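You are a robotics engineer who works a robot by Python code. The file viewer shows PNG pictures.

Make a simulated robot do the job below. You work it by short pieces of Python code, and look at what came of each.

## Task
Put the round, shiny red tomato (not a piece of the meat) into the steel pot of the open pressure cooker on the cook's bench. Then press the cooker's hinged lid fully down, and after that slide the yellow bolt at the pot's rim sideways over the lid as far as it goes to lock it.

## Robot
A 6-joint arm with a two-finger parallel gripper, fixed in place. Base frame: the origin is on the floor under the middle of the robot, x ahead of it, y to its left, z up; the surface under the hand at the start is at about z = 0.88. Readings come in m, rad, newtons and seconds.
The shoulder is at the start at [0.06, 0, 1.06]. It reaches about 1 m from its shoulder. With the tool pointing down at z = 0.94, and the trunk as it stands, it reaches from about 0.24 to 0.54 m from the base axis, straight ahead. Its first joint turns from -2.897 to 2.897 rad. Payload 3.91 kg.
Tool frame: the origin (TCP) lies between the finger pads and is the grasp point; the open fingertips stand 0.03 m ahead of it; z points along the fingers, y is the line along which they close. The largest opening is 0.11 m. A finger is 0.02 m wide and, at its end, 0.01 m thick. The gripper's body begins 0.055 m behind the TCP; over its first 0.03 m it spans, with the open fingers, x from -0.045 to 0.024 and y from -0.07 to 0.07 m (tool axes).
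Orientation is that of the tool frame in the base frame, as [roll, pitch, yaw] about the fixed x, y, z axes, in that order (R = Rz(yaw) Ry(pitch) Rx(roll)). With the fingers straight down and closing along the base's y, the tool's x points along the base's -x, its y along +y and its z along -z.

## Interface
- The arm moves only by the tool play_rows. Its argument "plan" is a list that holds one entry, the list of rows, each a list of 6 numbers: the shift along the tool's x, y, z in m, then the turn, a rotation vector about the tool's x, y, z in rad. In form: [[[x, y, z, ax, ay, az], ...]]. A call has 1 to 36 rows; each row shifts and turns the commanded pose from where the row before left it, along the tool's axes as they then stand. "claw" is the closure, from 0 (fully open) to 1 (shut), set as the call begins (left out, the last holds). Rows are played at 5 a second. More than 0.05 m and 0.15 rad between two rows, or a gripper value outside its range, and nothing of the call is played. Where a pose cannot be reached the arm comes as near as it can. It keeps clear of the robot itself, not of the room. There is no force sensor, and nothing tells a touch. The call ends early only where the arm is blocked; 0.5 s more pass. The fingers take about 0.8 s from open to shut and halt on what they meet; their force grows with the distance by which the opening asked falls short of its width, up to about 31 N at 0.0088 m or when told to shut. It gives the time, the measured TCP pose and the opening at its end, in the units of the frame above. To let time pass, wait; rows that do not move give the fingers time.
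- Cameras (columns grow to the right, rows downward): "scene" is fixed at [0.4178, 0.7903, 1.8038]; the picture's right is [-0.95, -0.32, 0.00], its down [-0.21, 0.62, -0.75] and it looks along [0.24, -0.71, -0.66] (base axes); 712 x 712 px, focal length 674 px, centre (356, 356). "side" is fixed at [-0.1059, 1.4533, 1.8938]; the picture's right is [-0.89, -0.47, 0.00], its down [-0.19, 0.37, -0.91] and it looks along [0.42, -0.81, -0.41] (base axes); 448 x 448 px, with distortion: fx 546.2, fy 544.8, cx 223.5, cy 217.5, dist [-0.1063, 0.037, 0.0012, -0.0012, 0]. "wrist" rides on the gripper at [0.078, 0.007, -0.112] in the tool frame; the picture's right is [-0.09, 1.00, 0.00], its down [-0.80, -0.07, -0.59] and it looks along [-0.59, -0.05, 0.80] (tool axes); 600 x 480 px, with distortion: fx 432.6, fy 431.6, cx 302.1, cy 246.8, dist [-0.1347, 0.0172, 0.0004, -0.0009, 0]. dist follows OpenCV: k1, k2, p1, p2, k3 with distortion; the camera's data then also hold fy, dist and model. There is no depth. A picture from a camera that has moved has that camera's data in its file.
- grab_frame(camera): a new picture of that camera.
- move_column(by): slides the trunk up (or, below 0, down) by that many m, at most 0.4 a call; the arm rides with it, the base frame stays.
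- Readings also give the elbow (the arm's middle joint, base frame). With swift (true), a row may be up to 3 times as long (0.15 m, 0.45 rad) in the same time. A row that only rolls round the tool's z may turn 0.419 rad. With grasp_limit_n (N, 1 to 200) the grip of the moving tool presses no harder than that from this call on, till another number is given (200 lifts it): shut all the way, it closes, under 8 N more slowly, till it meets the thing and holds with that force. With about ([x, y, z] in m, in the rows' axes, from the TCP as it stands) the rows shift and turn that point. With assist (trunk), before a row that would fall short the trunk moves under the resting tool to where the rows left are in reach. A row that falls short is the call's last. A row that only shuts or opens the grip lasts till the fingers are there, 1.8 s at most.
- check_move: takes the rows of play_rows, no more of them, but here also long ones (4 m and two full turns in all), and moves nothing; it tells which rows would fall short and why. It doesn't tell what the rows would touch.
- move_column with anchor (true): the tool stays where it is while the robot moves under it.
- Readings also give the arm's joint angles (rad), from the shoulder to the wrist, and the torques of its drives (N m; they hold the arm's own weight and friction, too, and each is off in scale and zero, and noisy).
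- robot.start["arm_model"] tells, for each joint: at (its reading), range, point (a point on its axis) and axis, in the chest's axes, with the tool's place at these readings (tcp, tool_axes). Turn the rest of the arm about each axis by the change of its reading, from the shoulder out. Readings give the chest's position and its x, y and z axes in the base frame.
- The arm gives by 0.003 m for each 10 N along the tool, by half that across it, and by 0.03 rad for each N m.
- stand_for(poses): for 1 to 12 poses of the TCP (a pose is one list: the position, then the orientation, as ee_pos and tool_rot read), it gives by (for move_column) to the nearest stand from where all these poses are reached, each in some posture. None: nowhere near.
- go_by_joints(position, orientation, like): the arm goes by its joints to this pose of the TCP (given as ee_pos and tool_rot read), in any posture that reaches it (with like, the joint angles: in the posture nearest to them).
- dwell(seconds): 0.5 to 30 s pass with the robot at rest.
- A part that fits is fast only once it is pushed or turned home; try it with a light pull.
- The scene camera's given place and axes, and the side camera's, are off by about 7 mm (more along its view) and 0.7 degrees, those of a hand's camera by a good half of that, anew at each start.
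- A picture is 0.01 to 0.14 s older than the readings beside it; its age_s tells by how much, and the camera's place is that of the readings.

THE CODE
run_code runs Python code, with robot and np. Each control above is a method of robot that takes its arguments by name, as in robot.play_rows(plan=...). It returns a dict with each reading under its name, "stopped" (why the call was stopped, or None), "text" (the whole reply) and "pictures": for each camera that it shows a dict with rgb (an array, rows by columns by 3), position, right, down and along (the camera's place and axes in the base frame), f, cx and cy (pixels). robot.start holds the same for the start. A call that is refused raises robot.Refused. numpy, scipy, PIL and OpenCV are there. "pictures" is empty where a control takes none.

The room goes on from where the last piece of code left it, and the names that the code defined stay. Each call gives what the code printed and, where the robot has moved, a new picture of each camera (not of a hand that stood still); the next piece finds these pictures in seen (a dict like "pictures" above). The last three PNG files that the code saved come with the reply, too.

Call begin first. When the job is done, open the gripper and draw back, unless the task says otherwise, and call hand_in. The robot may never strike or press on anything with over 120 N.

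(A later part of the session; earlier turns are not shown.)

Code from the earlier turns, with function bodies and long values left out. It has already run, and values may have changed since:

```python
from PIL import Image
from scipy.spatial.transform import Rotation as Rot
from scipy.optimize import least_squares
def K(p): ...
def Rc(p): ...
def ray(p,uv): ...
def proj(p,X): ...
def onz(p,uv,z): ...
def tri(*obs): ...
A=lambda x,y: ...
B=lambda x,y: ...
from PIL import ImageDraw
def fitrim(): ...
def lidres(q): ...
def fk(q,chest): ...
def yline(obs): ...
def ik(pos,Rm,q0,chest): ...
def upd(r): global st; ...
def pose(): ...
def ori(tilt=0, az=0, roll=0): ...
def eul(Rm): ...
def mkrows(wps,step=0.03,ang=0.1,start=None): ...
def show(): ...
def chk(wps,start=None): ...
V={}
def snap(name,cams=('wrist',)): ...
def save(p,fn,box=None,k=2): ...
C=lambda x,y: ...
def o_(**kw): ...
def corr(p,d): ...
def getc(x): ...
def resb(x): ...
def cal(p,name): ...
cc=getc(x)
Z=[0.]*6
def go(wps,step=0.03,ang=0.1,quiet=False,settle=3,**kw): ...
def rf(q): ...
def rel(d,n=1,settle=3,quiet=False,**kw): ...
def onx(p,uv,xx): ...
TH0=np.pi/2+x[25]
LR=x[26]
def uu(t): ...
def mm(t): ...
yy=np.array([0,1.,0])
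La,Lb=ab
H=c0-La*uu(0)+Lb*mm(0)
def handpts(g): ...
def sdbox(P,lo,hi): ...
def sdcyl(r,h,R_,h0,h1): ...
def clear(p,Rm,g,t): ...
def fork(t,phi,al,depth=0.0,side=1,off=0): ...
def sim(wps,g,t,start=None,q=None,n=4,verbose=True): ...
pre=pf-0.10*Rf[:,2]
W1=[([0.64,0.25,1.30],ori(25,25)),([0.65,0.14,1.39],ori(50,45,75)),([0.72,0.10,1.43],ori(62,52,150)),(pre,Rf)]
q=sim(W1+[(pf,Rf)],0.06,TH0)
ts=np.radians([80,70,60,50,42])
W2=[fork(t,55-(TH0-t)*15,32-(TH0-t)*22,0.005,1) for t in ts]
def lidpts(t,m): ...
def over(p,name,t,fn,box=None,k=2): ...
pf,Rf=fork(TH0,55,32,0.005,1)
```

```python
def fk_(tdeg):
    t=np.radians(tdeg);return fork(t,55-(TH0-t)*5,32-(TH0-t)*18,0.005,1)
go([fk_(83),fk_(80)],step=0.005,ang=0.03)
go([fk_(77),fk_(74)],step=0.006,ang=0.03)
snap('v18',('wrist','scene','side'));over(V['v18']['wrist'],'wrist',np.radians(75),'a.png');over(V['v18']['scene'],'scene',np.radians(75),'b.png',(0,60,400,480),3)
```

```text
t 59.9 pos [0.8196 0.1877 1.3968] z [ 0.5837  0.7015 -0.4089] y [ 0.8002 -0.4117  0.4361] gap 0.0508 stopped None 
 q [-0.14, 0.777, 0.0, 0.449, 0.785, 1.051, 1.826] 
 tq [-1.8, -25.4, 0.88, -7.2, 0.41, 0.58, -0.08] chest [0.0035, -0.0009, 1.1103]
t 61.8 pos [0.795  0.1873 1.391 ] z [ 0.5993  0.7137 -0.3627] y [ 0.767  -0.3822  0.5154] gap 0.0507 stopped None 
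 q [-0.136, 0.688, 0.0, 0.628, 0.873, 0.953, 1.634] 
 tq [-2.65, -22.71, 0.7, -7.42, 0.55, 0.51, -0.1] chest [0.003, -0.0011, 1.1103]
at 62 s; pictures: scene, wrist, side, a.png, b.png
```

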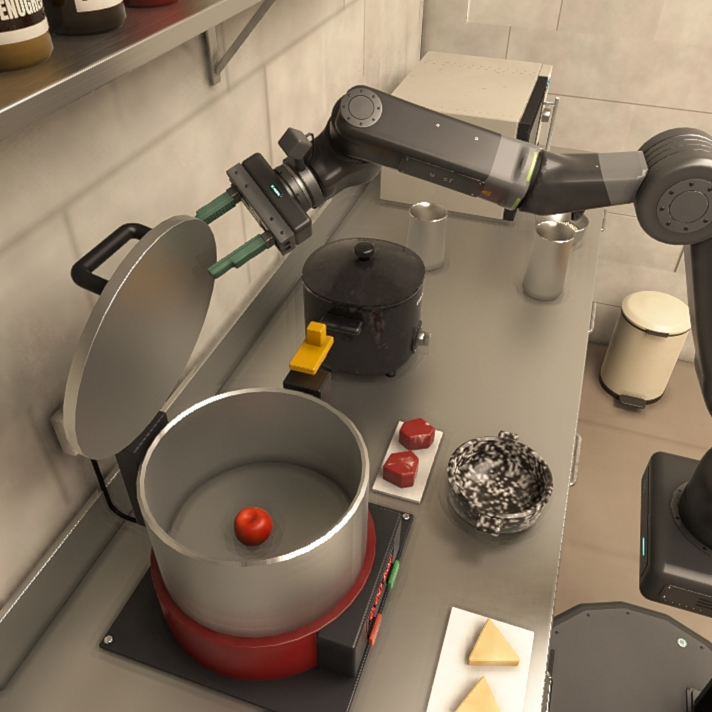

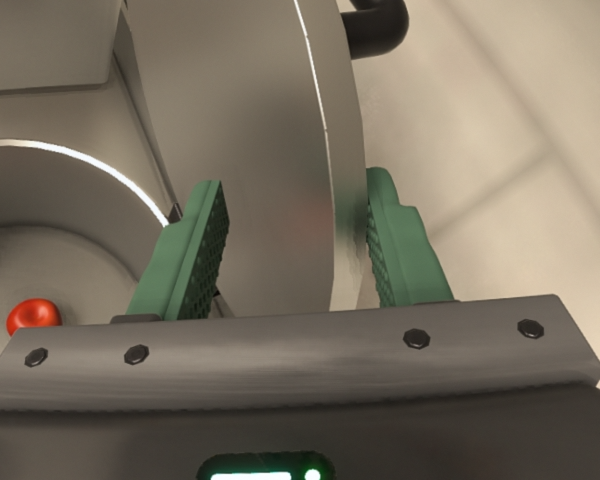

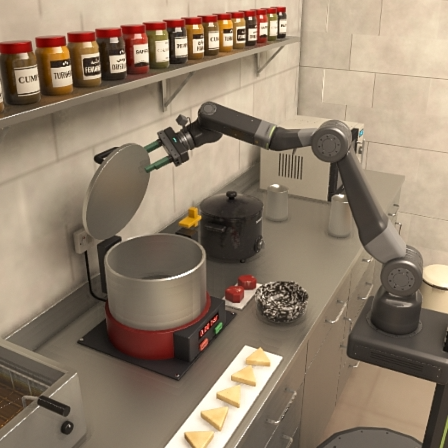

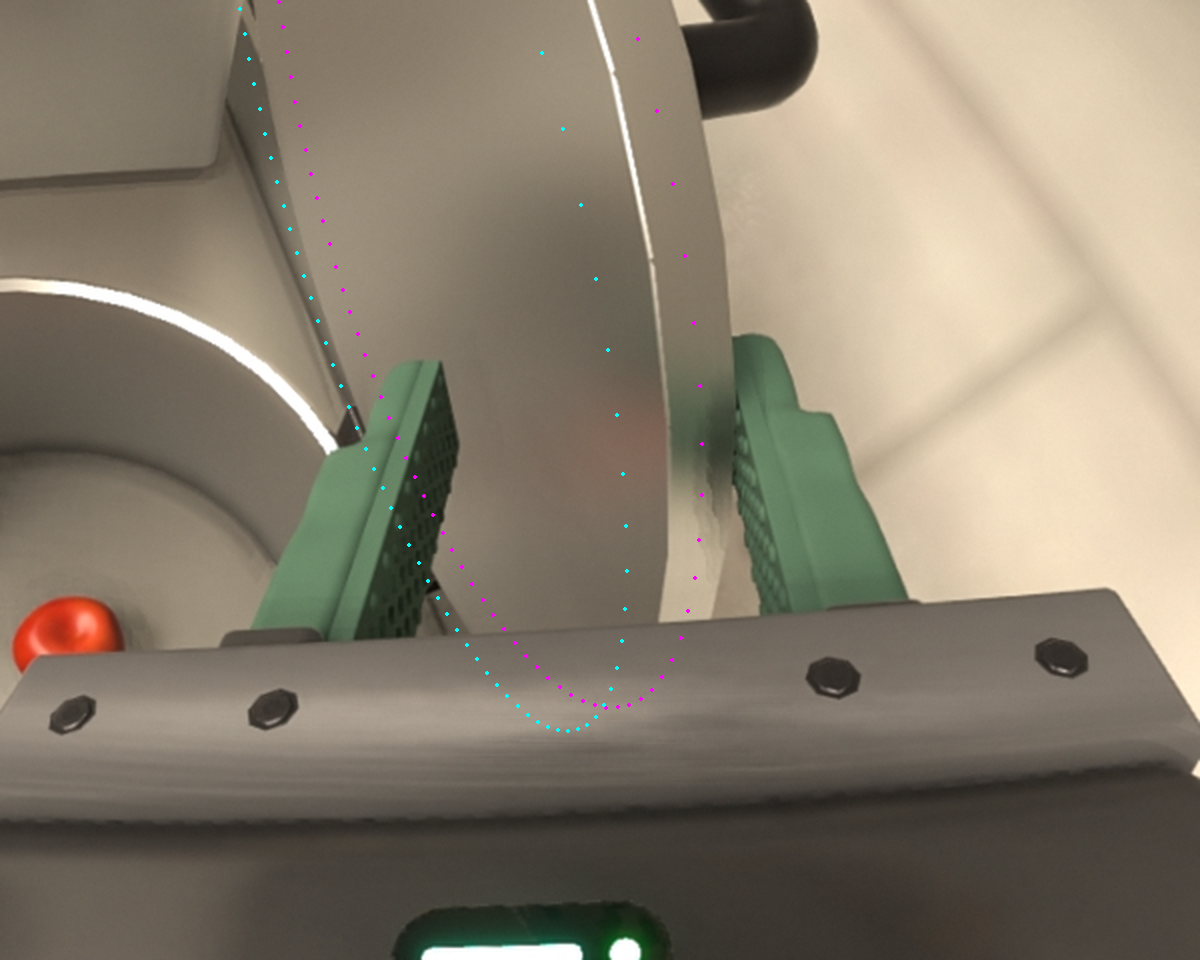

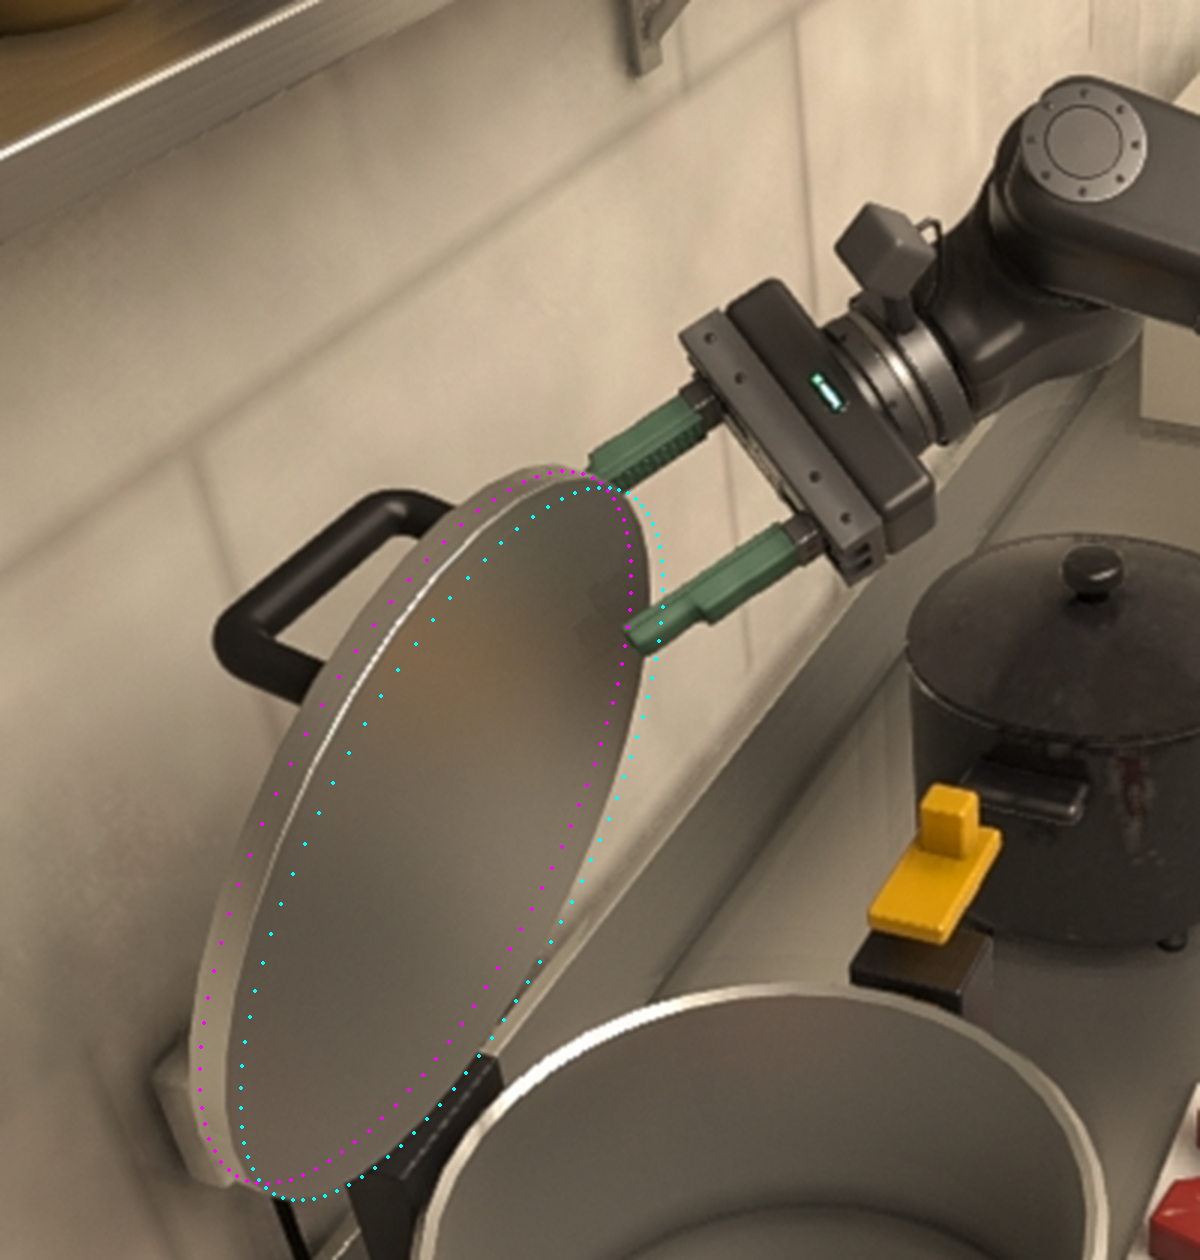

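```python
def fk_(tdeg):
    t=np.radians(tdeg);return fork(t,56,32-(TH0-t)*18,0.007,1)
sim([fk_(t) for t in(70,60,52,45)],0.05,np.radians([72,62,54,47]),n=1)
go([fk_(t) for t in (71,68,65,62,59)],step=0.007,ang=0.03)
snap('v19',('wrist','scene'))
go([fk_(t) for t in (56,53,50,47,45)],step=0.007,ang=0.03)
snap('v20',('wrist','scene','side'));over(V['v20']['wrist'],'wrist',np.radians(48),'a.png');over(V['v20']['scene'],'scene',np.radians(48),'b.png',(40,160,440,560),3)
```

```text
0 [0.7807 0.1876 1.3808] [-0.12  0.65  0.    0.73  0.99  0.91  1.48] 0.0 {'lid:f+1': 0.001, 'lid:f-1': 0.014, 'handle:f+1': 0.031}
1 [0.7438 0.187  1.3612] [-0.1   0.57  0.    0.94  1.19  0.84  1.14] 0.0 {'lid:f+1': 0.002, 'lid:f-1': 0.016, 'handle:f+1': 0.03}
2 [0.7171 0.1865 1.3412] [-0.08  0.53  0.    1.08  1.35  0.83  0.85] 0.0 {'lid:f+1': 0.003, 'lid:f-1': 0.017, 'handle:f+1': 0.029}
3 [0.6961 0.1861 1.3207] [-0.06  0.51  0.    1.19  1.5   0.84  0.59] 0.0 {'lid:f+1': 0.004, 'lid:f-1': 0.018, 'handle:f+1': 0.029}
t 64.5 pos [0.7403 0.1867 1.3618] z [ 0.6096  0.7576 -0.2333] y [ 0.6695 -0.3344  0.6633] gap 0.0507 stopped None 
 q [-0.101, 0.562, 0.0, 0.949, 1.196, 0.838, 1.121] 
 tq [-2.68, -18.02, 0.64, -6.58, 0.38, 0.75, -0.04] chest [0.0025, -0.0001, 1.1095]
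t 67.4 pos [0.6938 0.1884 1.3203] z [ 0.6108  0.7797 -0.138 ] y [ 0.5349 -0.2778  0.798 ] gap 0.05 stopped None 
 q [-0.063, 0.511, 0.0, 1.189, 1.501, 0.836, 0.583] 
 tq [-0.82, -17.36, 0.68, -6.66, 0.51, 0.3, -0.06] chest [0.0022, 0.0003, 1.1095]
at 67 s; pictures: scene, wrist, side, a.png, b.png
```

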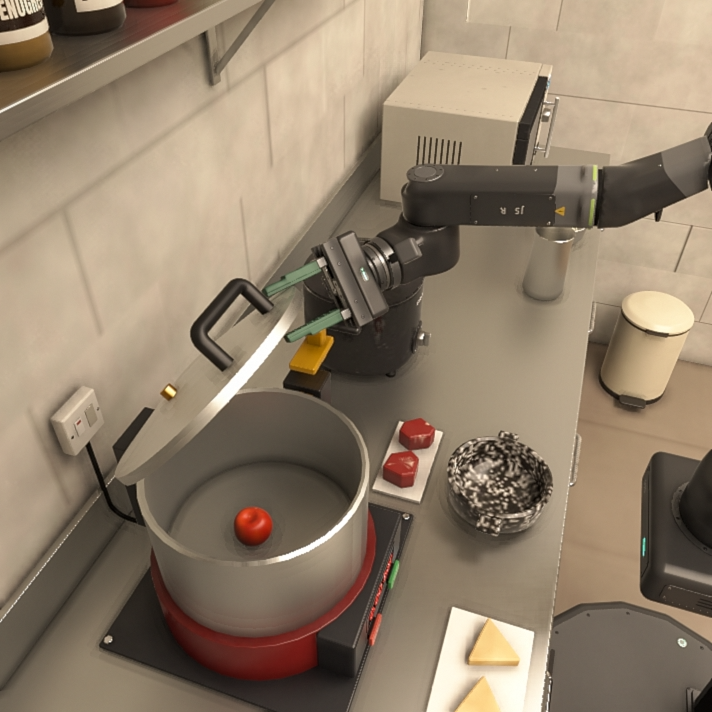

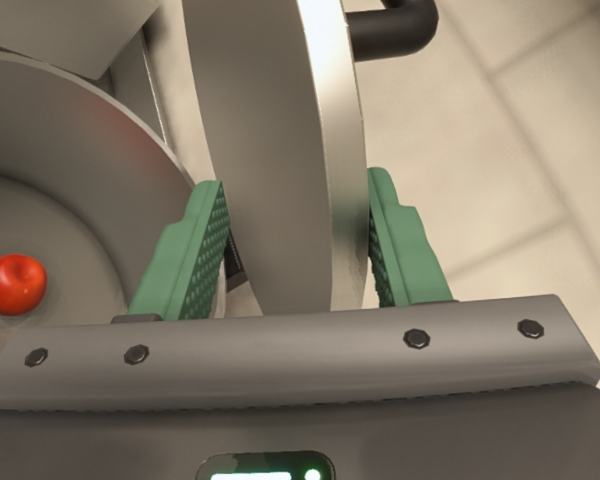

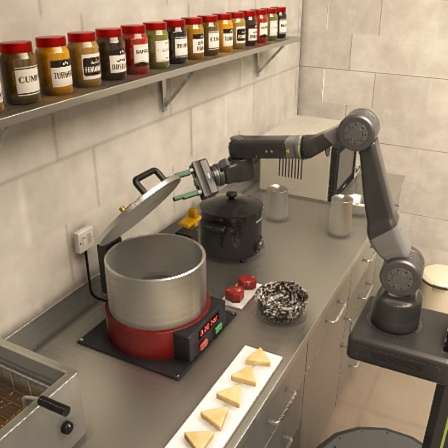

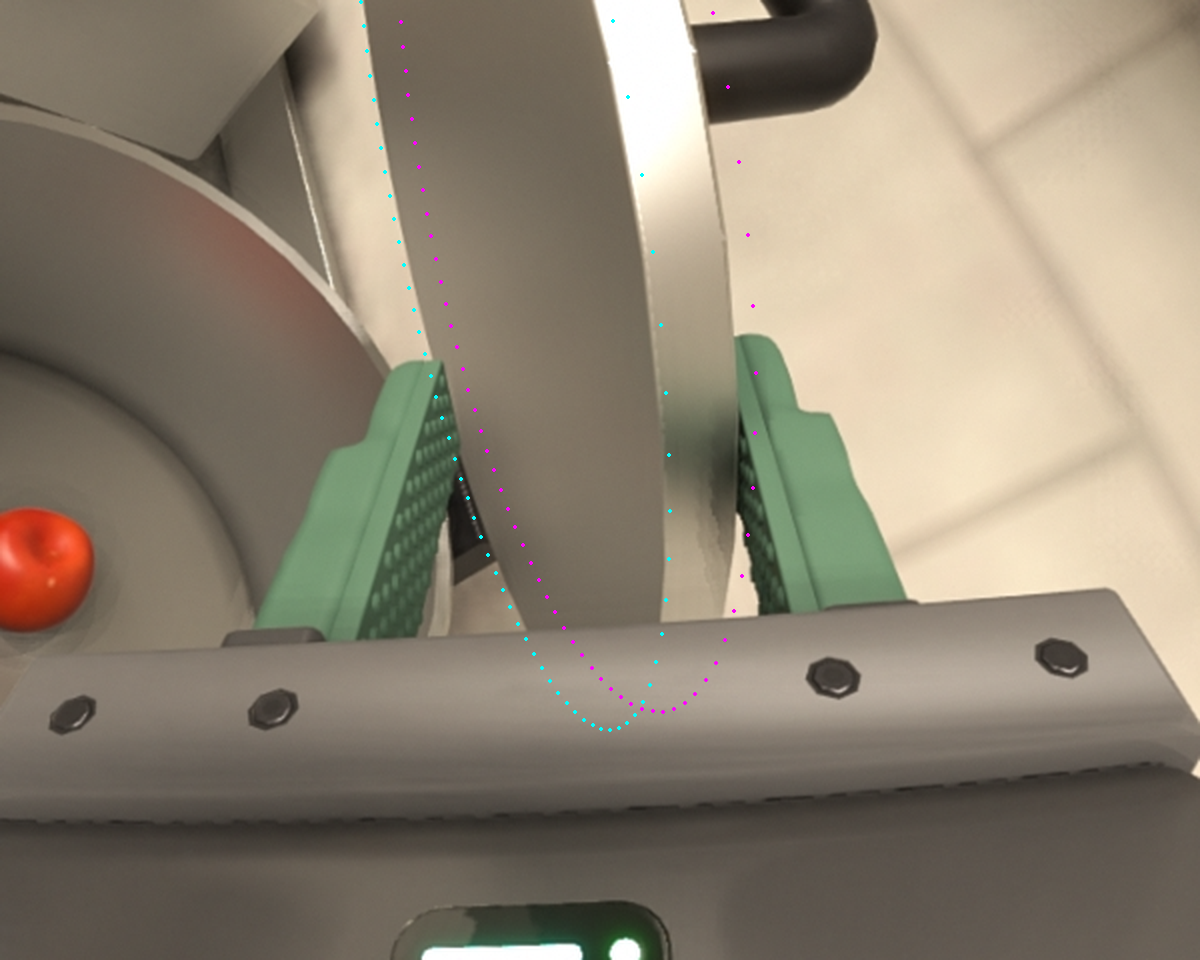

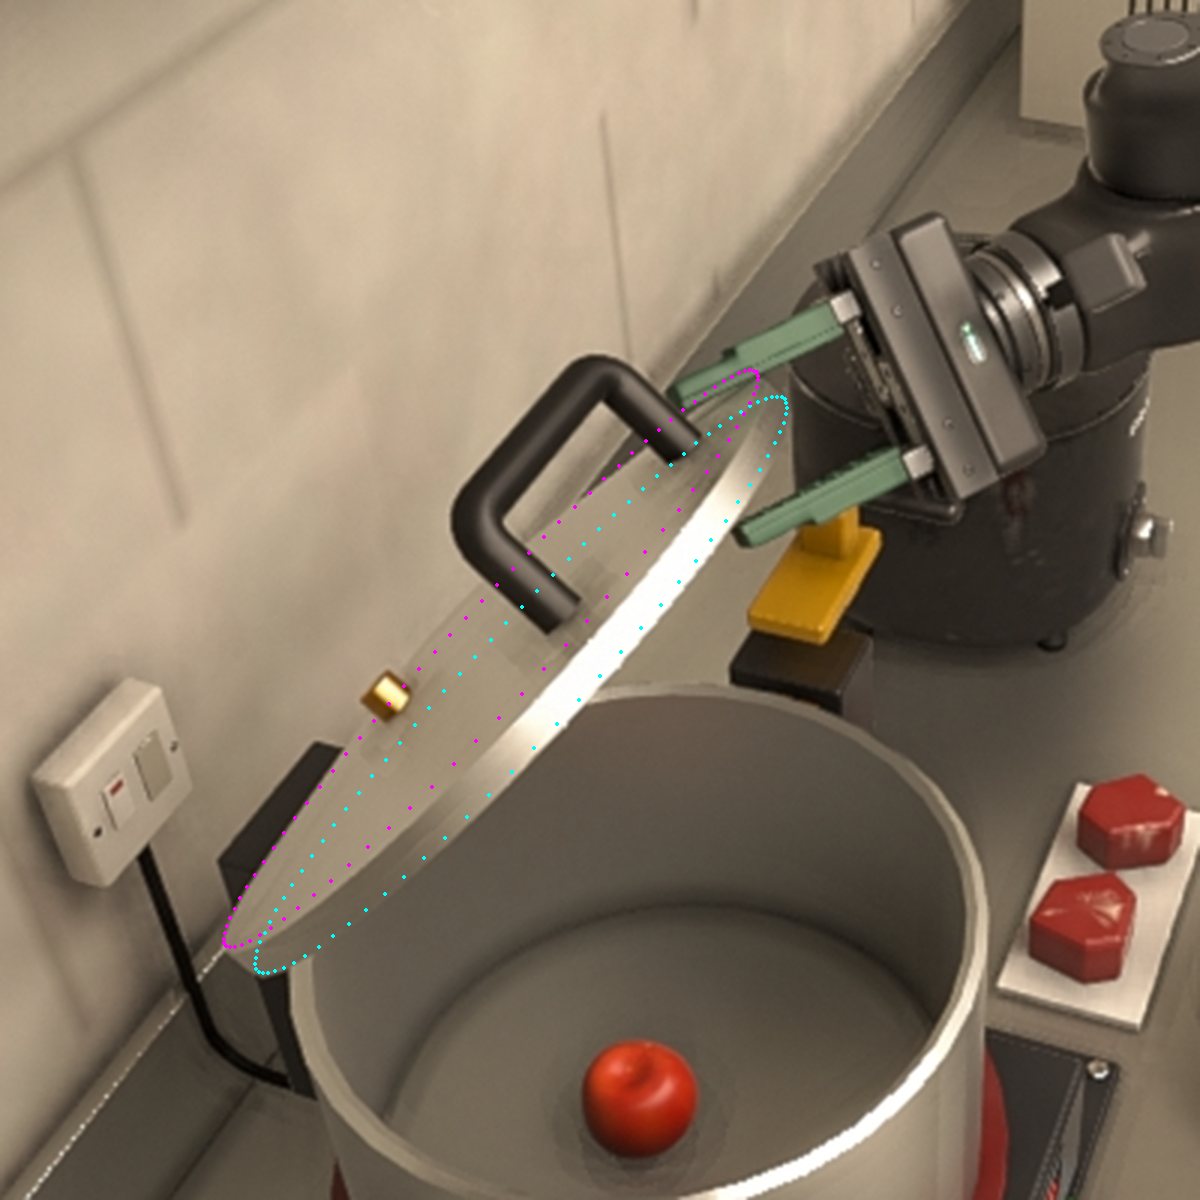

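```python
upd(robot.play_rows(plan=[[Z]*4],claw=1-0.072/0.11));upd(robot.dwell(seconds=1.5));show()
snap('v21',('wrist','scene','side'));over(V['v21']['wrist'],'wrist',np.radians(47.5),'a.png');over(V['v21']['scene'],'scene',np.radians(47.5),'b.png',(40,160,440,560),3)
```

```text
t 70.3 pos [0.695  0.1883 1.3198] z [ 0.6025  0.7859 -0.1389] y [ 0.5377 -0.2711  0.7984] gap 0.072 stopped None 
 q [-0.063, 0.513, 0.0, 1.183, 1.497, 0.846, 0.586] 
 tq [0.19, -18.47, 0.63, -8.4, 0.78, 0.02, -0.02] chest [0.0016, -0.0001, 1.1097]
at 70 s; pictures: scene, wrist, side, a.png, b.png
```

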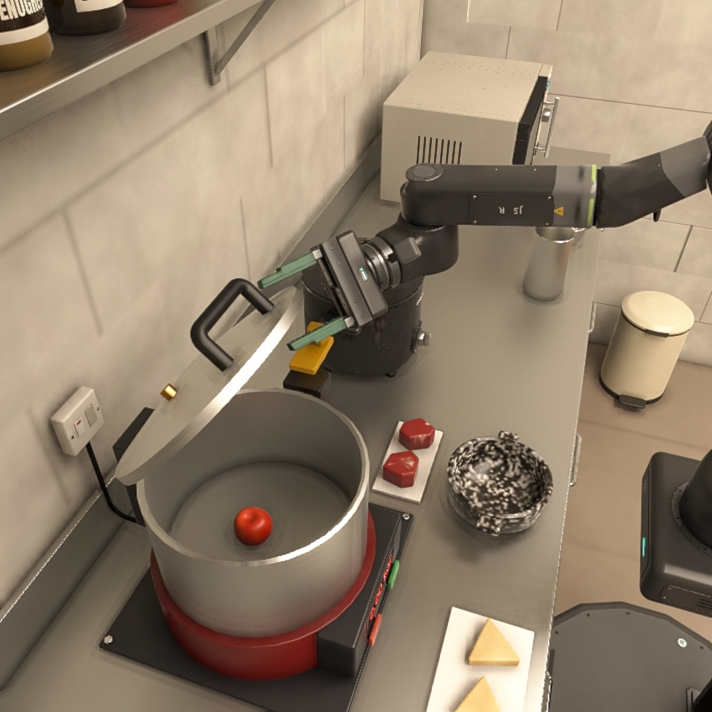

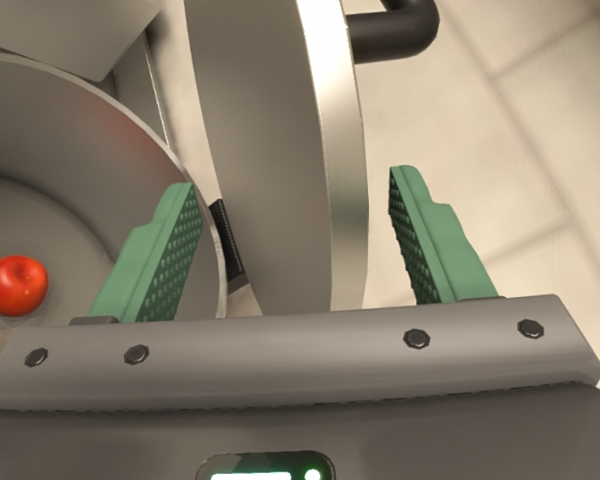

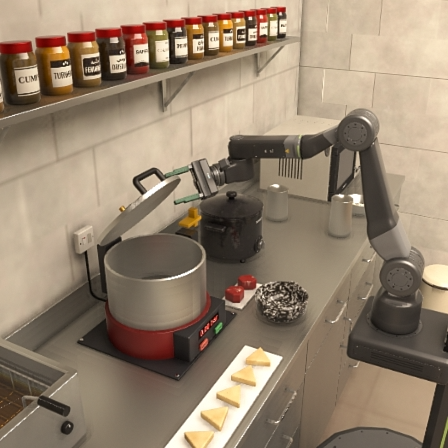

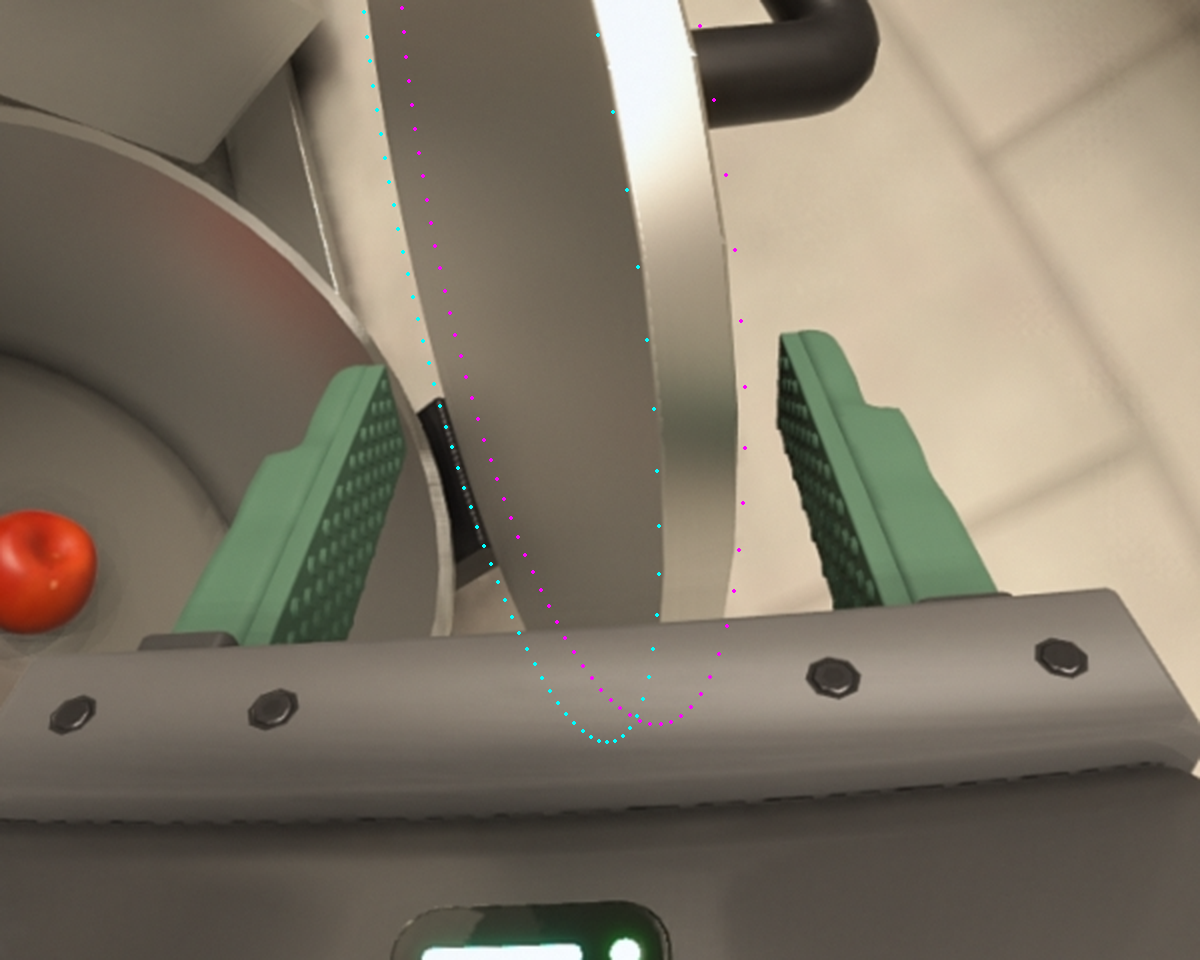

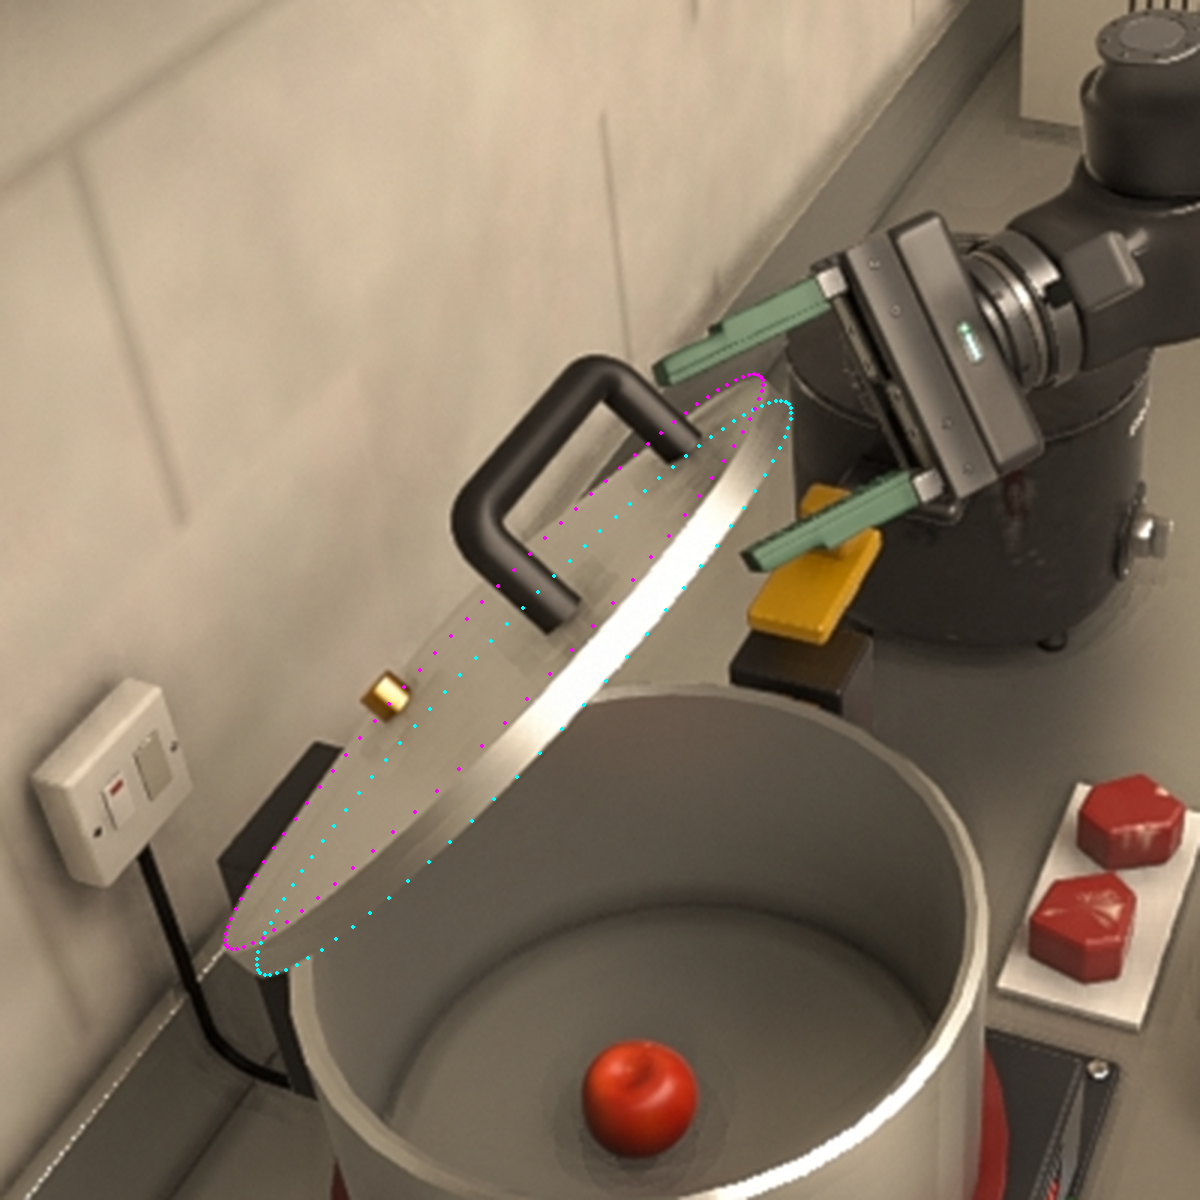

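```python
D=lambda x,y:(40+x/3-0.33,160+y/3-0.33)
scc=cc['sc']
def rh(q):
    r=[]
    for t,uv,yv in((47.6,D(600,380),-q[2]),(47.6,D(480,517),q[2]),(85.6,A(110,236),q[2])):
        t=np.radians(t);r+=list(proj(scc,H+q[0]*uu(t)+q[1]*mm(t)+yv*yy)[0]-uv)
    t=np.radians(47.6);r+=list((proj(cal(V['v21']['wrist'],'wrist'),H+q[0]*uu(t)+q[1]*mm(t)-q[2]*yy)[0]-C(825,55))/3)
    return r
o=least_squares(rh,[0.26,0.05,0.045]);print(o.x,o.fun);HU,HM,HY=o.x
def hpose(tdeg,roll,tilt=None):
    t=np.radians(tdeg);tilt=tilt or 48+(47.5-tdeg)*(17/47.5)
    Rm=ori(tilt,0,roll);return H+HU*uu(t)+HM*mm(t)-0.008*Rm[:,2],Rm
p,Rm=pose();out=(p-0.09*Rm[:,2],Rm)
for roll in(90,-90):
    print('roll',roll,Rot.from_matrix(Rm.T@ori(48,0,roll)).as_rotvec())
roll=90
ph,Rh=hpose(47.5,roll)
W3=[out,([0.60,0.2,1.40],ori(62,25,100)),(ph-0.09*Rh[:,2],Rh),(ph,Rh)]
q=sim(W3,0.06,np.radians(47.5))
ts=[40,30,20,10,0]
sim([hpose(t,roll) for t in ts],0.025,np.radians(ts),start=(ph,Rh),q=q,n=1)
print(chk(W3+[hpose(t,roll) for t in ts]))
```

```text
[0.2667 0.0437 0.0444] [-0.5237 -1.1113 -0.2971  0.8896  1.1951  0.8434  0.6314 -1.5409]
roll 90 [ 0.26   -0.9668 -0.1865]
roll -90 [-1.3767 -0.3702  2.5973]
0 [0.6408 0.1176 1.3323] [0.09 0.39 0.   1.32 1.5  0.99 0.55] 0.0 {'lid:f+1': 0.004, 'lid:f-1': 0.034}
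1 [0.6 0.2 1.4] [-0.48  0.18  0.    1.39 -0.09  0.49  1.85] 0.0 {}
2 [0.6569 0.3007 1.4503] [-0.7   0.55  0.    0.74 -0.54  1.2   2.3 ] 0.0 {'lid:f-1': 0.018}
3 [0.7237 0.3007 1.3901] [-0.63  0.68  0.    0.69 -0.51  1.09  2.28] 0.0 {'lid:f-1': -0.006, 'handle:f-1': -0.011, 'handle:f+1': 0.011, 'lid:body': 0.012}
0 [0.6952 0.3007 1.3685] [-0.66  0.59  0.    0.93 -0.62  0.95  2.42] 0.0 {'lid:body': 0.017, 'lid:f-1': 0.015, 'handle:f+1': -0.006, 'handle:f-1': -0.01}
1 [0.662  0.3007 1.3344] [-0.69  0.52  0.    1.19 -0.81  0.79  2.66] 0.0 {'lid:body': 0.022, 'lid:f-1': 0.016, 'handle:f+1': -0.007, 'handle:f-1': -0.011}
2 [0.6352 0.3007 1.2951] [-0.71  0.48  0.    1.41 -1.08  0.67  2.96] 0.0 {'lid:body': 0.028, 'lid:f-1': 0.017, 'handle:f+1': -0.007, 'handle:f-1': -0.01}
3 [0.6155 0.3007 1.2517] [-0.71  0.49  0.    1.49 -1.12  0.64  3.  ] 0.0334 {'lid:body': 0.035, 'lid:f-1': 0.018, 'handle:f+1': -0.007, 'handle:f-1': -0.01}
4 [0.6037 0.3007 1.2056] [-0.71  0.51  0.    1.53 -1.13  0.6   3.  ] 0.0704 {'lid:f-1': 0.017, 'handle:f+1': -0.008, 'handle:f-1': -0.011, 'pot:f-1': 0.033}
would fall short: row 8, 9 (row 8: joint 6 at its end (1 is at the shoulder); short by 0.036 m and 0.052 rad; another posture of the arm reaches the last pose; with assist the robot looks for a place from which the rows are in reach)
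at 70 s; pictures: scene, wrist, side
```

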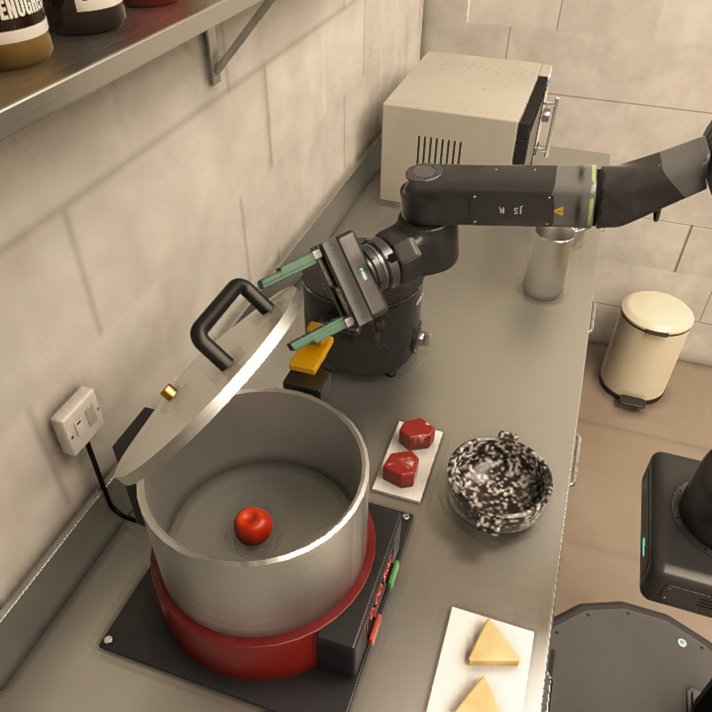

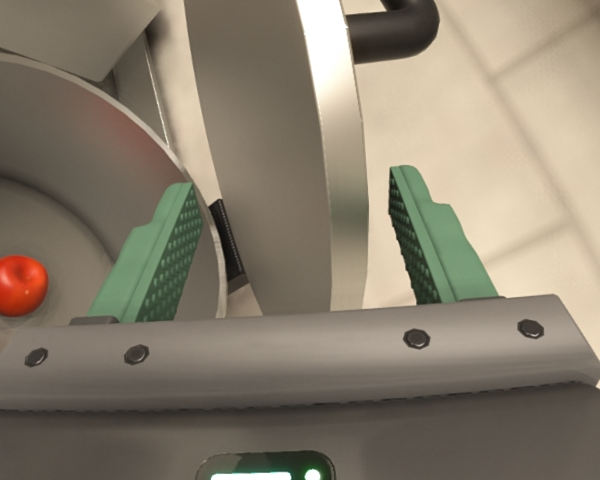

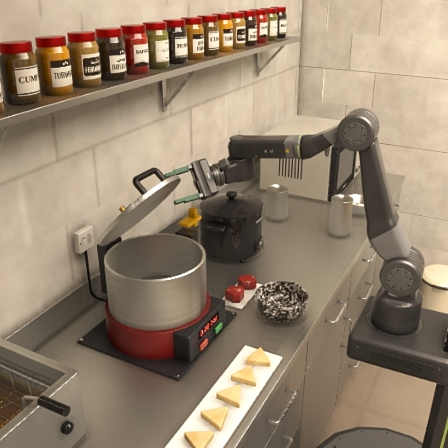

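```python
def hpose(tdeg,tilt=None):
    t=np.radians(tdeg);tilt=tilt or 39+(47.5-tdeg)*(28/47.5)
    Rm=ori(tilt,0,90)@Rot.from_euler('y',20,degrees=True).as_matrix();return H+HU*uu(t)+HM*mm(t)-0.008*Rm[:,2],Rm
ph,Rh=hpose(47.5);print(Rh)
p,Rm=pose();out=(p-0.085*Rm[:,2]+0.004*Rm[:,1],Rm)
W3=[out,([0.60,0.16,1.42],ori(58,42,115)),(ph-0.085*Rh[:,2],Rh),(ph,Rh)]
q=sim(W3[:2],0.072,np.radians(47.5));q=sim(W3[2:],0.04,np.radians(47.5),start=W3[1],q=q)
sim([hpose(t) for t in ts],0.025,np.radians(ts),start=(ph,Rh),q=q,n=1)
print(chk(W3+[hpose(t) for t in ts]))
```

```text
[[-0.2152  0.7771  0.5914]
 [ 0.9397  0.      0.342 ]
 [ 0.2658  0.6293 -0.7303]]
0 [0.6459 0.1204 1.3348] [0.08 0.4  0.   1.31 1.49 0.98 0.56] 0.0 {'lid:f+1': 0.011, 'lid:f-1': 0.038}
1 [0.6  0.16 1.42] [-0.24  0.2   0.    1.17  0.54  0.89  1.37] 0.0 {}
0 [0.6747 0.2689 1.4526] [-0.51  0.53  0.    0.63  0.01  1.23  1.95] 0.0 {'lid:f-1': 0.025}
1 [0.725  0.298  1.3905] [-0.51  0.66  0.    0.6   0.01  1.13  1.95] 0.0 {'lid:f-1': 0.008, 'handle:f+1': 0.001, 'handle:f-1': -0.011, 'lid:body': 0.014, 'handle:body': 0.036}
0 [0.6963 0.298  1.3689] [-0.54  0.56  0.    0.87 -0.05  0.9   1.99] 0.0 {'lid:body': 0.017, 'lid:f-1': 0.016, 'handle:f+1': -0.007, 'handle:body': 0.035, 'handle:f-1': -0.011}
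1 [0.6628 0.298  1.3346] [-0.59  0.46  0.    1.16 -0.19  0.62  2.1 ] 0.0 {'lid:body': 0.02, 'lid:f-1': 0.016, 'handle:f+1': -0.007, 'handle:body': 0.034, 'handle:f-1': -0.011}
2 [0.6358 0.298  1.2951] [-0.62  0.42  0.    1.44 -0.54  0.33  2.43] 0.0 {'lid:body': 0.023, 'lid:f-1': 0.017, 'handle:f+1': -0.008, 'handle:body': 0.033, 'handle:f-1': -0.011}
3 [0.616  0.298  1.2515] [-0.57  0.42  0.    1.62 -1.16  0.15  3.  ] 0.0218 {'lid:body': 0.027, 'lid:f-1': 0.017, 'handle:f+1': -0.008, 'handle:body': 0.032, 'handle:f-1': -0.011}
4 [0.604  0.298  1.2052] [-0.56  0.45  0.    1.66 -1.21  0.11  3.  ] 0.0685 {'lid:body': 0.031, 'lid:f-1': 0.016, 'handle:f+1': -0.008, 'handle:body': 0.031, 'handle:f-1': -0.011, 'pot:body': 0.038, 'pot:f-1': 0.032}
would fall short: row 8, 9 (row 8: joint 6 at its end (1 is at the shoulder); short by 0.019 m and 0.052 rad; another posture of the arm reaches the last pose; with assist the robot looks for a place from which the rows are in reach)
at 70 s; pictures: scene, wrist, side
```

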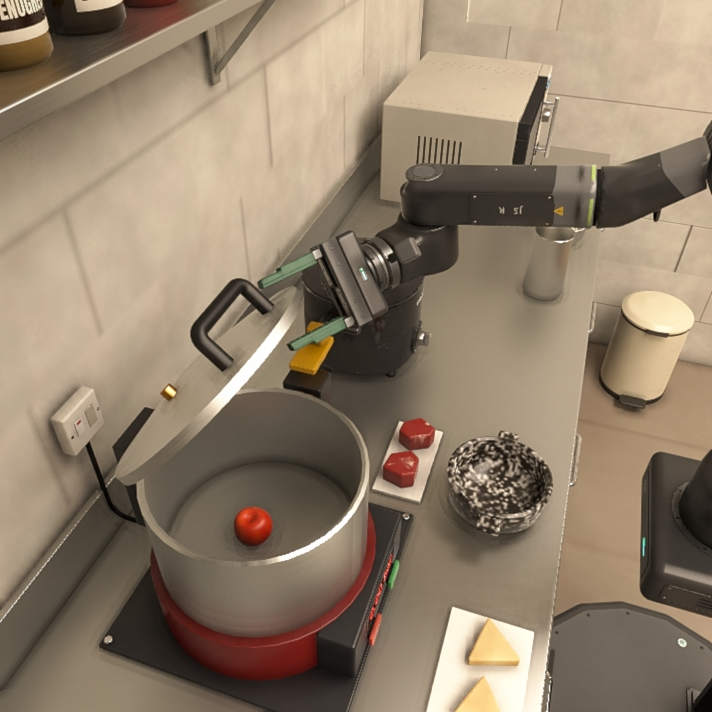

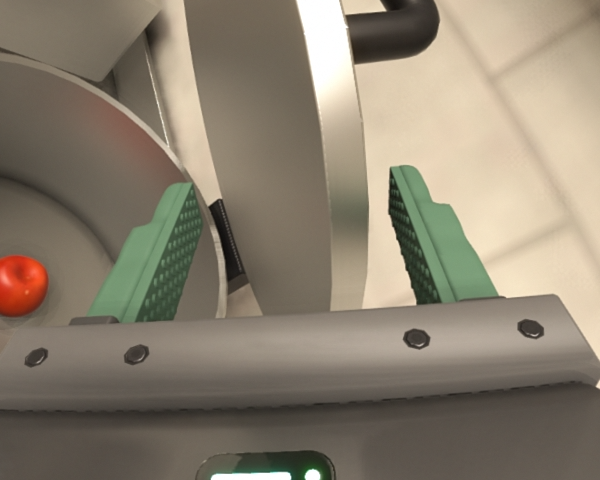

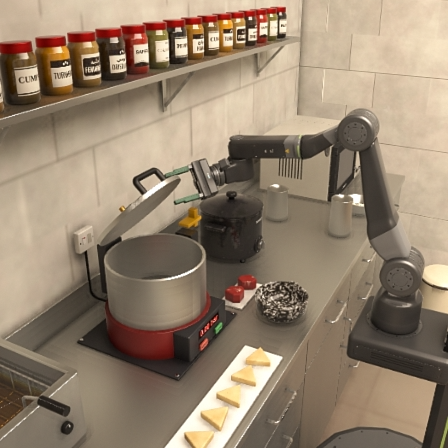

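```python
_clear0=clear
def seg(P,a,b):
    a=np.array(a);b=np.array(b);t=np.clip((P-a)@(b-a)/((b-a)@(b-a)),0,1);return np.linalg.norm(P-a-t[:,None]*(b-a),axis=1)
def clear(p,Rm,g,t):
    out={k:v for k,v in _clear0(p,Rm,g,t).items() if not k.startswith('handle')}
    P,N=handpts(g);W=P@Rm.T+p;L=np.c_[(W-H)@uu(t),W[:,1]-H[1],(W-H)@mm(t)]
    d=np.minimum.reduce([seg(L,[HU,-HY,HM],[HU,HY,HM]),seg(L,[HU,-HY,0],[HU,-HY,HM]),seg(L,[HU,HY,0],[HU,HY,HM])])-0.009
    for n in set(N):
        if d[N==n].min()<0.04: out['handle:'+n]=round(float(d[N==n].min()),3)
    return out
def hpose(tdeg):
    t=np.radians(tdeg);tilt=39+(47.5-tdeg)*(8/47.5)
    Rm=ori(tilt,0,90)@Rot.from_euler('y',20,degrees=True).as_matrix();return H+HU*uu(t)+HM*mm(t)-0.008*Rm[:,2],Rm
q=sim(W3[2:],0.04,np.radians(47.5),start=W3[1],q=[-0.24,0.2,0,1.17,0.54,0.89,1.37])
sim([hpose(t) for t in ts],0.022,np.radians(ts),start=(ph,Rh),q=q,n=1)
txt=chk(W3+[hpose(t) for t in ts]);print(txt)
if txt.startswith('every'):
    go(W3[:1],step=0.015)
    go(W3[1:3],step=0.025,ang=0.09,claw=1-0.04/0.11)
    snap('v22',('wrist','scene','side'));over(V['v22']['wrist'],'wrist',np.radians(47.6),'a.png')
    print(proj(cal(V['v22']['wrist'],'wrist'),[H+HU*uu(np.radians(47.6))+HM*mm(np.radians(47.6))+a*yy for a in(-HY,0,HY)])*2)
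```

```text
0 [0.6747 0.2689 1.4526] [-0.51  0.53  0.    0.63  0.01  1.23  1.95] 0.0 {'lid:f-1': 0.025}
1 [0.725  0.298  1.3905] [-0.51  0.66  0.    0.6   0.01  1.13  1.95] 0.0 {'lid:f-1': 0.008, 'handle:f+1': 0.011, 'handle:f-1': 0.011, 'lid:body': 0.014, 'handle:body': 0.039}
0 [0.6966 0.298  1.3692] [-0.54  0.58  0.    0.81 -0.02  0.99  1.98] 0.0 {'lid:body': 0.019, 'lid:f-1': 0.018, 'handle:f+1': 0.002, 'handle:body': 0.039, 'handle:f-1': 0.002}
1 [0.6635 0.298  1.3353] [-0.57  0.49  0.    1.04 -0.07  0.81  2.04] 0.0 {'lid:body': 0.026, 'lid:f-1': 0.019, 'handle:f+1': 0.002, 'handle:body': 0.039, 'handle:f-1': 0.002}
2 [0.6368 0.298  1.2963] [-0.61  0.45  0.    1.24 -0.15  0.64  2.12] 0.0 {'lid:body': 0.034, 'lid:f-1': 0.017, 'handle:f+1': 0.002, 'handle:body': 0.039, 'handle:f-1': 0.002}
3 [0.6172 0.298  1.2532] [-0.63  0.43  0.    1.42 -0.27  0.46  2.24] 0.0 {'lid:f-1': 0.015, 'handle:f+1': 0.002, 'handle:body': 0.039, 'handle:f-1': 0.002}
4 [0.6054 0.298  1.2074] [-0.64  0.46  0.    1.58 -0.53  0.27  2.5 ] 0.0 {'lid:f+1': 0.038, 'lid:f-1': 0.015, 'pot:f-1': 0.03, 'handle:f+1': 0.002, 'handle:body': 0.039, 'handle:f-1': 0.002}
every row is in reach
t 72.2 pos [0.6454 0.1205 1.3333] z [ 0.6025  0.7859 -0.1389] y [ 0.5377 -0.2711  0.7984] gap 0.072 stopped None 
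 q [0.077, 0.4, 0.0, 1.307, 1.494, 0.983, 0.562] 
 tq [-0.16, -15.79, 0.77, -8.29, 0.89, -0.02, -0.02] chest [0.0014, -0.0003, 1.1097]
t 77.0 pos [0.6764 0.2687 1.4525] z [ 0.5911  0.3325 -0.7349] y [ 0.7798 -0.0028  0.626 ] gap 0.0422 stopped None 
 q [-0.508, 0.543, 0.0, 0.609, 0.005, 1.244, 1.958] 
 tq [-0.05, -19.52, 0.83, -8.59, -0.85, -0.69, -0.04] chest [0.0009, 0.0008, 1.1095]
[[599.633  443.0382]
 [584.5818 272.2561]
 [568.3383  88.8441]]
at 77 s; pictures: scene, wrist, side, a.png
```

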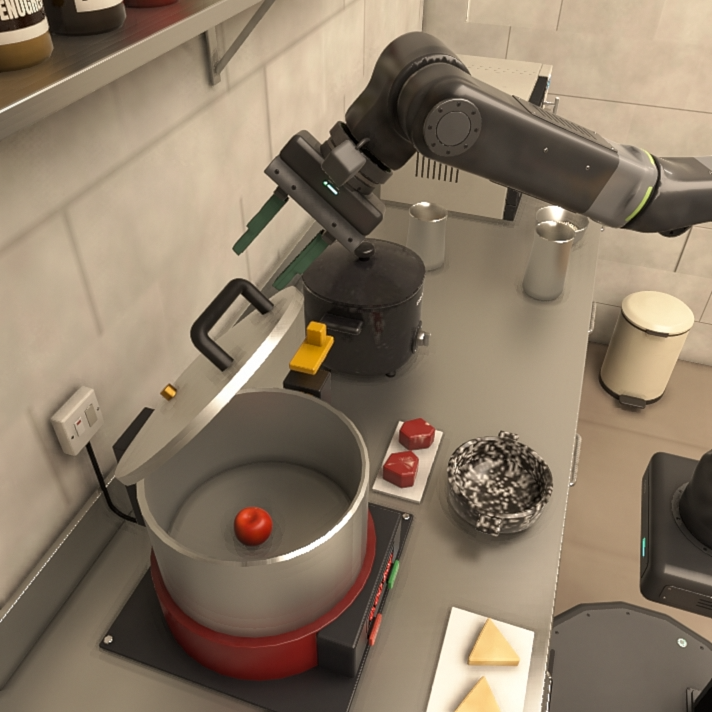

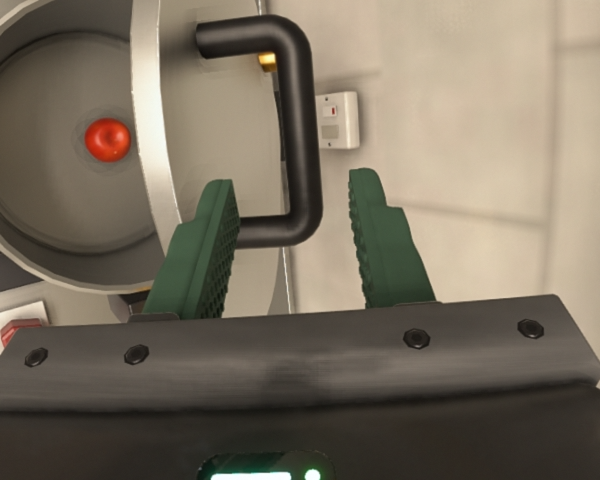

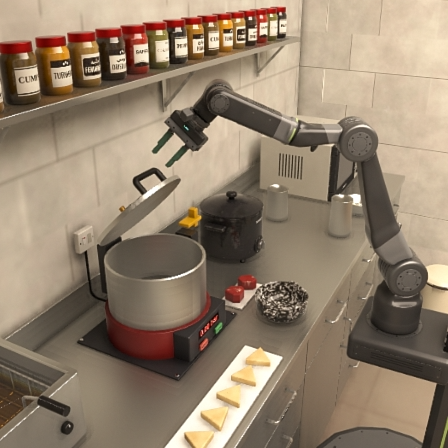

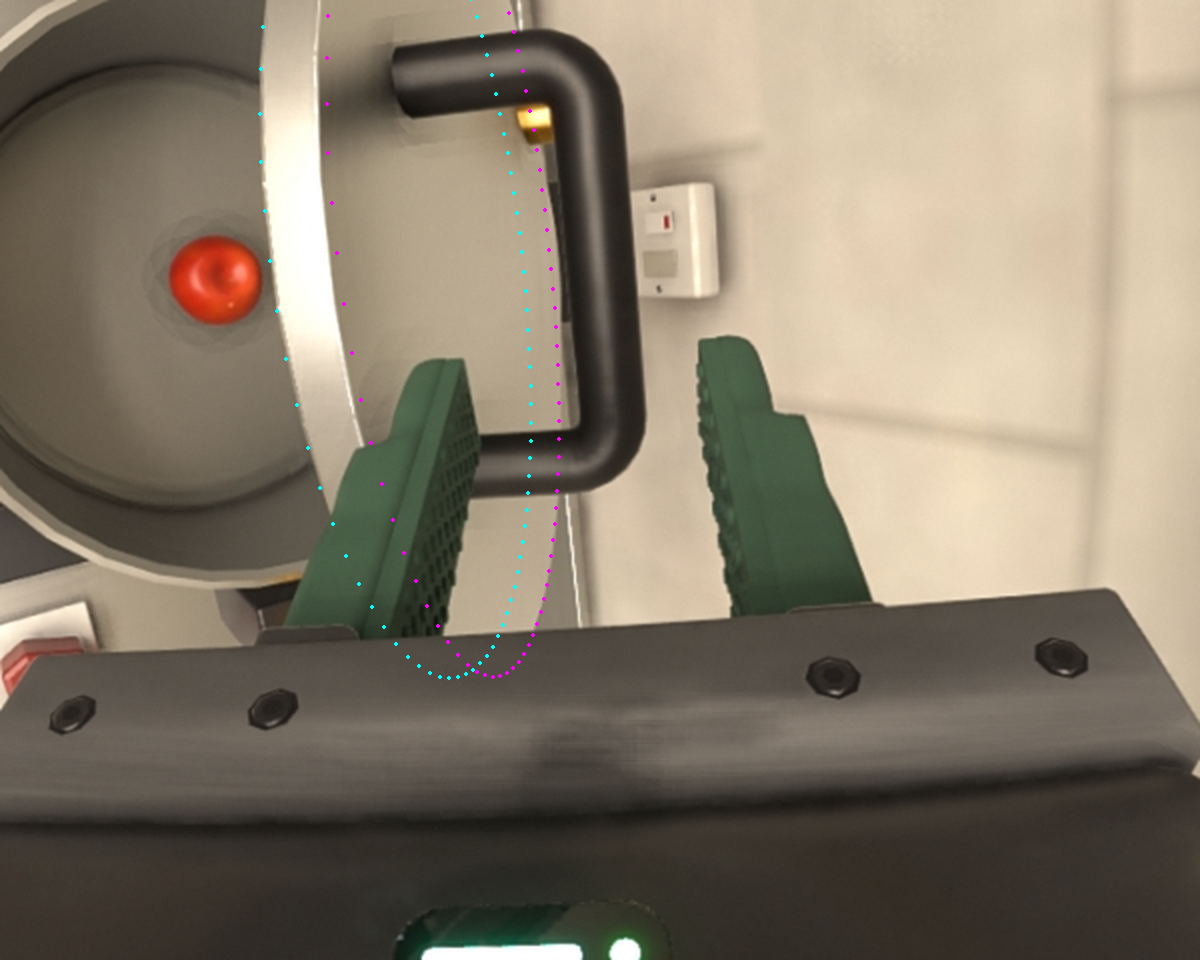

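```python
w22=cal(V['v22']['wrist'],'wrist')
def rh2(q):
    t=np.radians(47.6);r=[]
    for c,uv,yv in((scc,D(603,366),-q[2]),(scc,D(468,520),q[2]),(w22,C(587,62),q[2]),(w22,C(615,462),-q[2])):
        r+=list(proj(c,H+q[0]*uu(t)+q[1]*mm(t)+yv*yy)[0]-uv)
    return r
o=least_squares(rh2,[0.26,0.05,0.045]);print(o.x,o.fun);HU,HM,HY=o.x
ph,Rh=hpose(47.6)
go([(ph-0.07*Rh[:,2],Rh),(ph,Rh)],step=0.012)
snap('v23');save(V['v23']['wrist'],'a.png',k=1)
upd(robot.play_rows(plan=[[Z]*3],claw=1-0.022/0.11));show()
```

```text
[0.268  0.0477 0.0497] [-1.4095 -2.1344 -1.2633 -0.3031 -2.1693  1.1476  0.7074  0.5677]
t 79.3 pos [0.7264 0.2992 1.3967] z [ 0.59    0.3447 -0.7301] y [ 0.778  -0.0008  0.6283] gap 0.0403 stopped None 
 q [-0.506, 0.672, 0.0, 0.564, 0.017, 1.152, 1.95] 
 tq [0.2, -22.73, 0.72, -8.64, -0.78, -0.77, -0.1] chest [0.0012, 0.0009, 1.1095]
t 81.3 pos [0.7268 0.2985 1.3954] z [ 0.59    0.3439 -0.7305] y [0.7777 0.0012 0.6287] gap 0.0222 stopped None 
 q [-0.506, 0.674, 0.0, 0.565, 0.016, 1.15, 1.95] 
 tq [0.07, -23.44, 0.61, -8.44, -0.81, -0.78, -0.08] chest [0.0012, 0.0009, 1.1095]
at 81 s; pictures: scene, wrist, side, a.png
```

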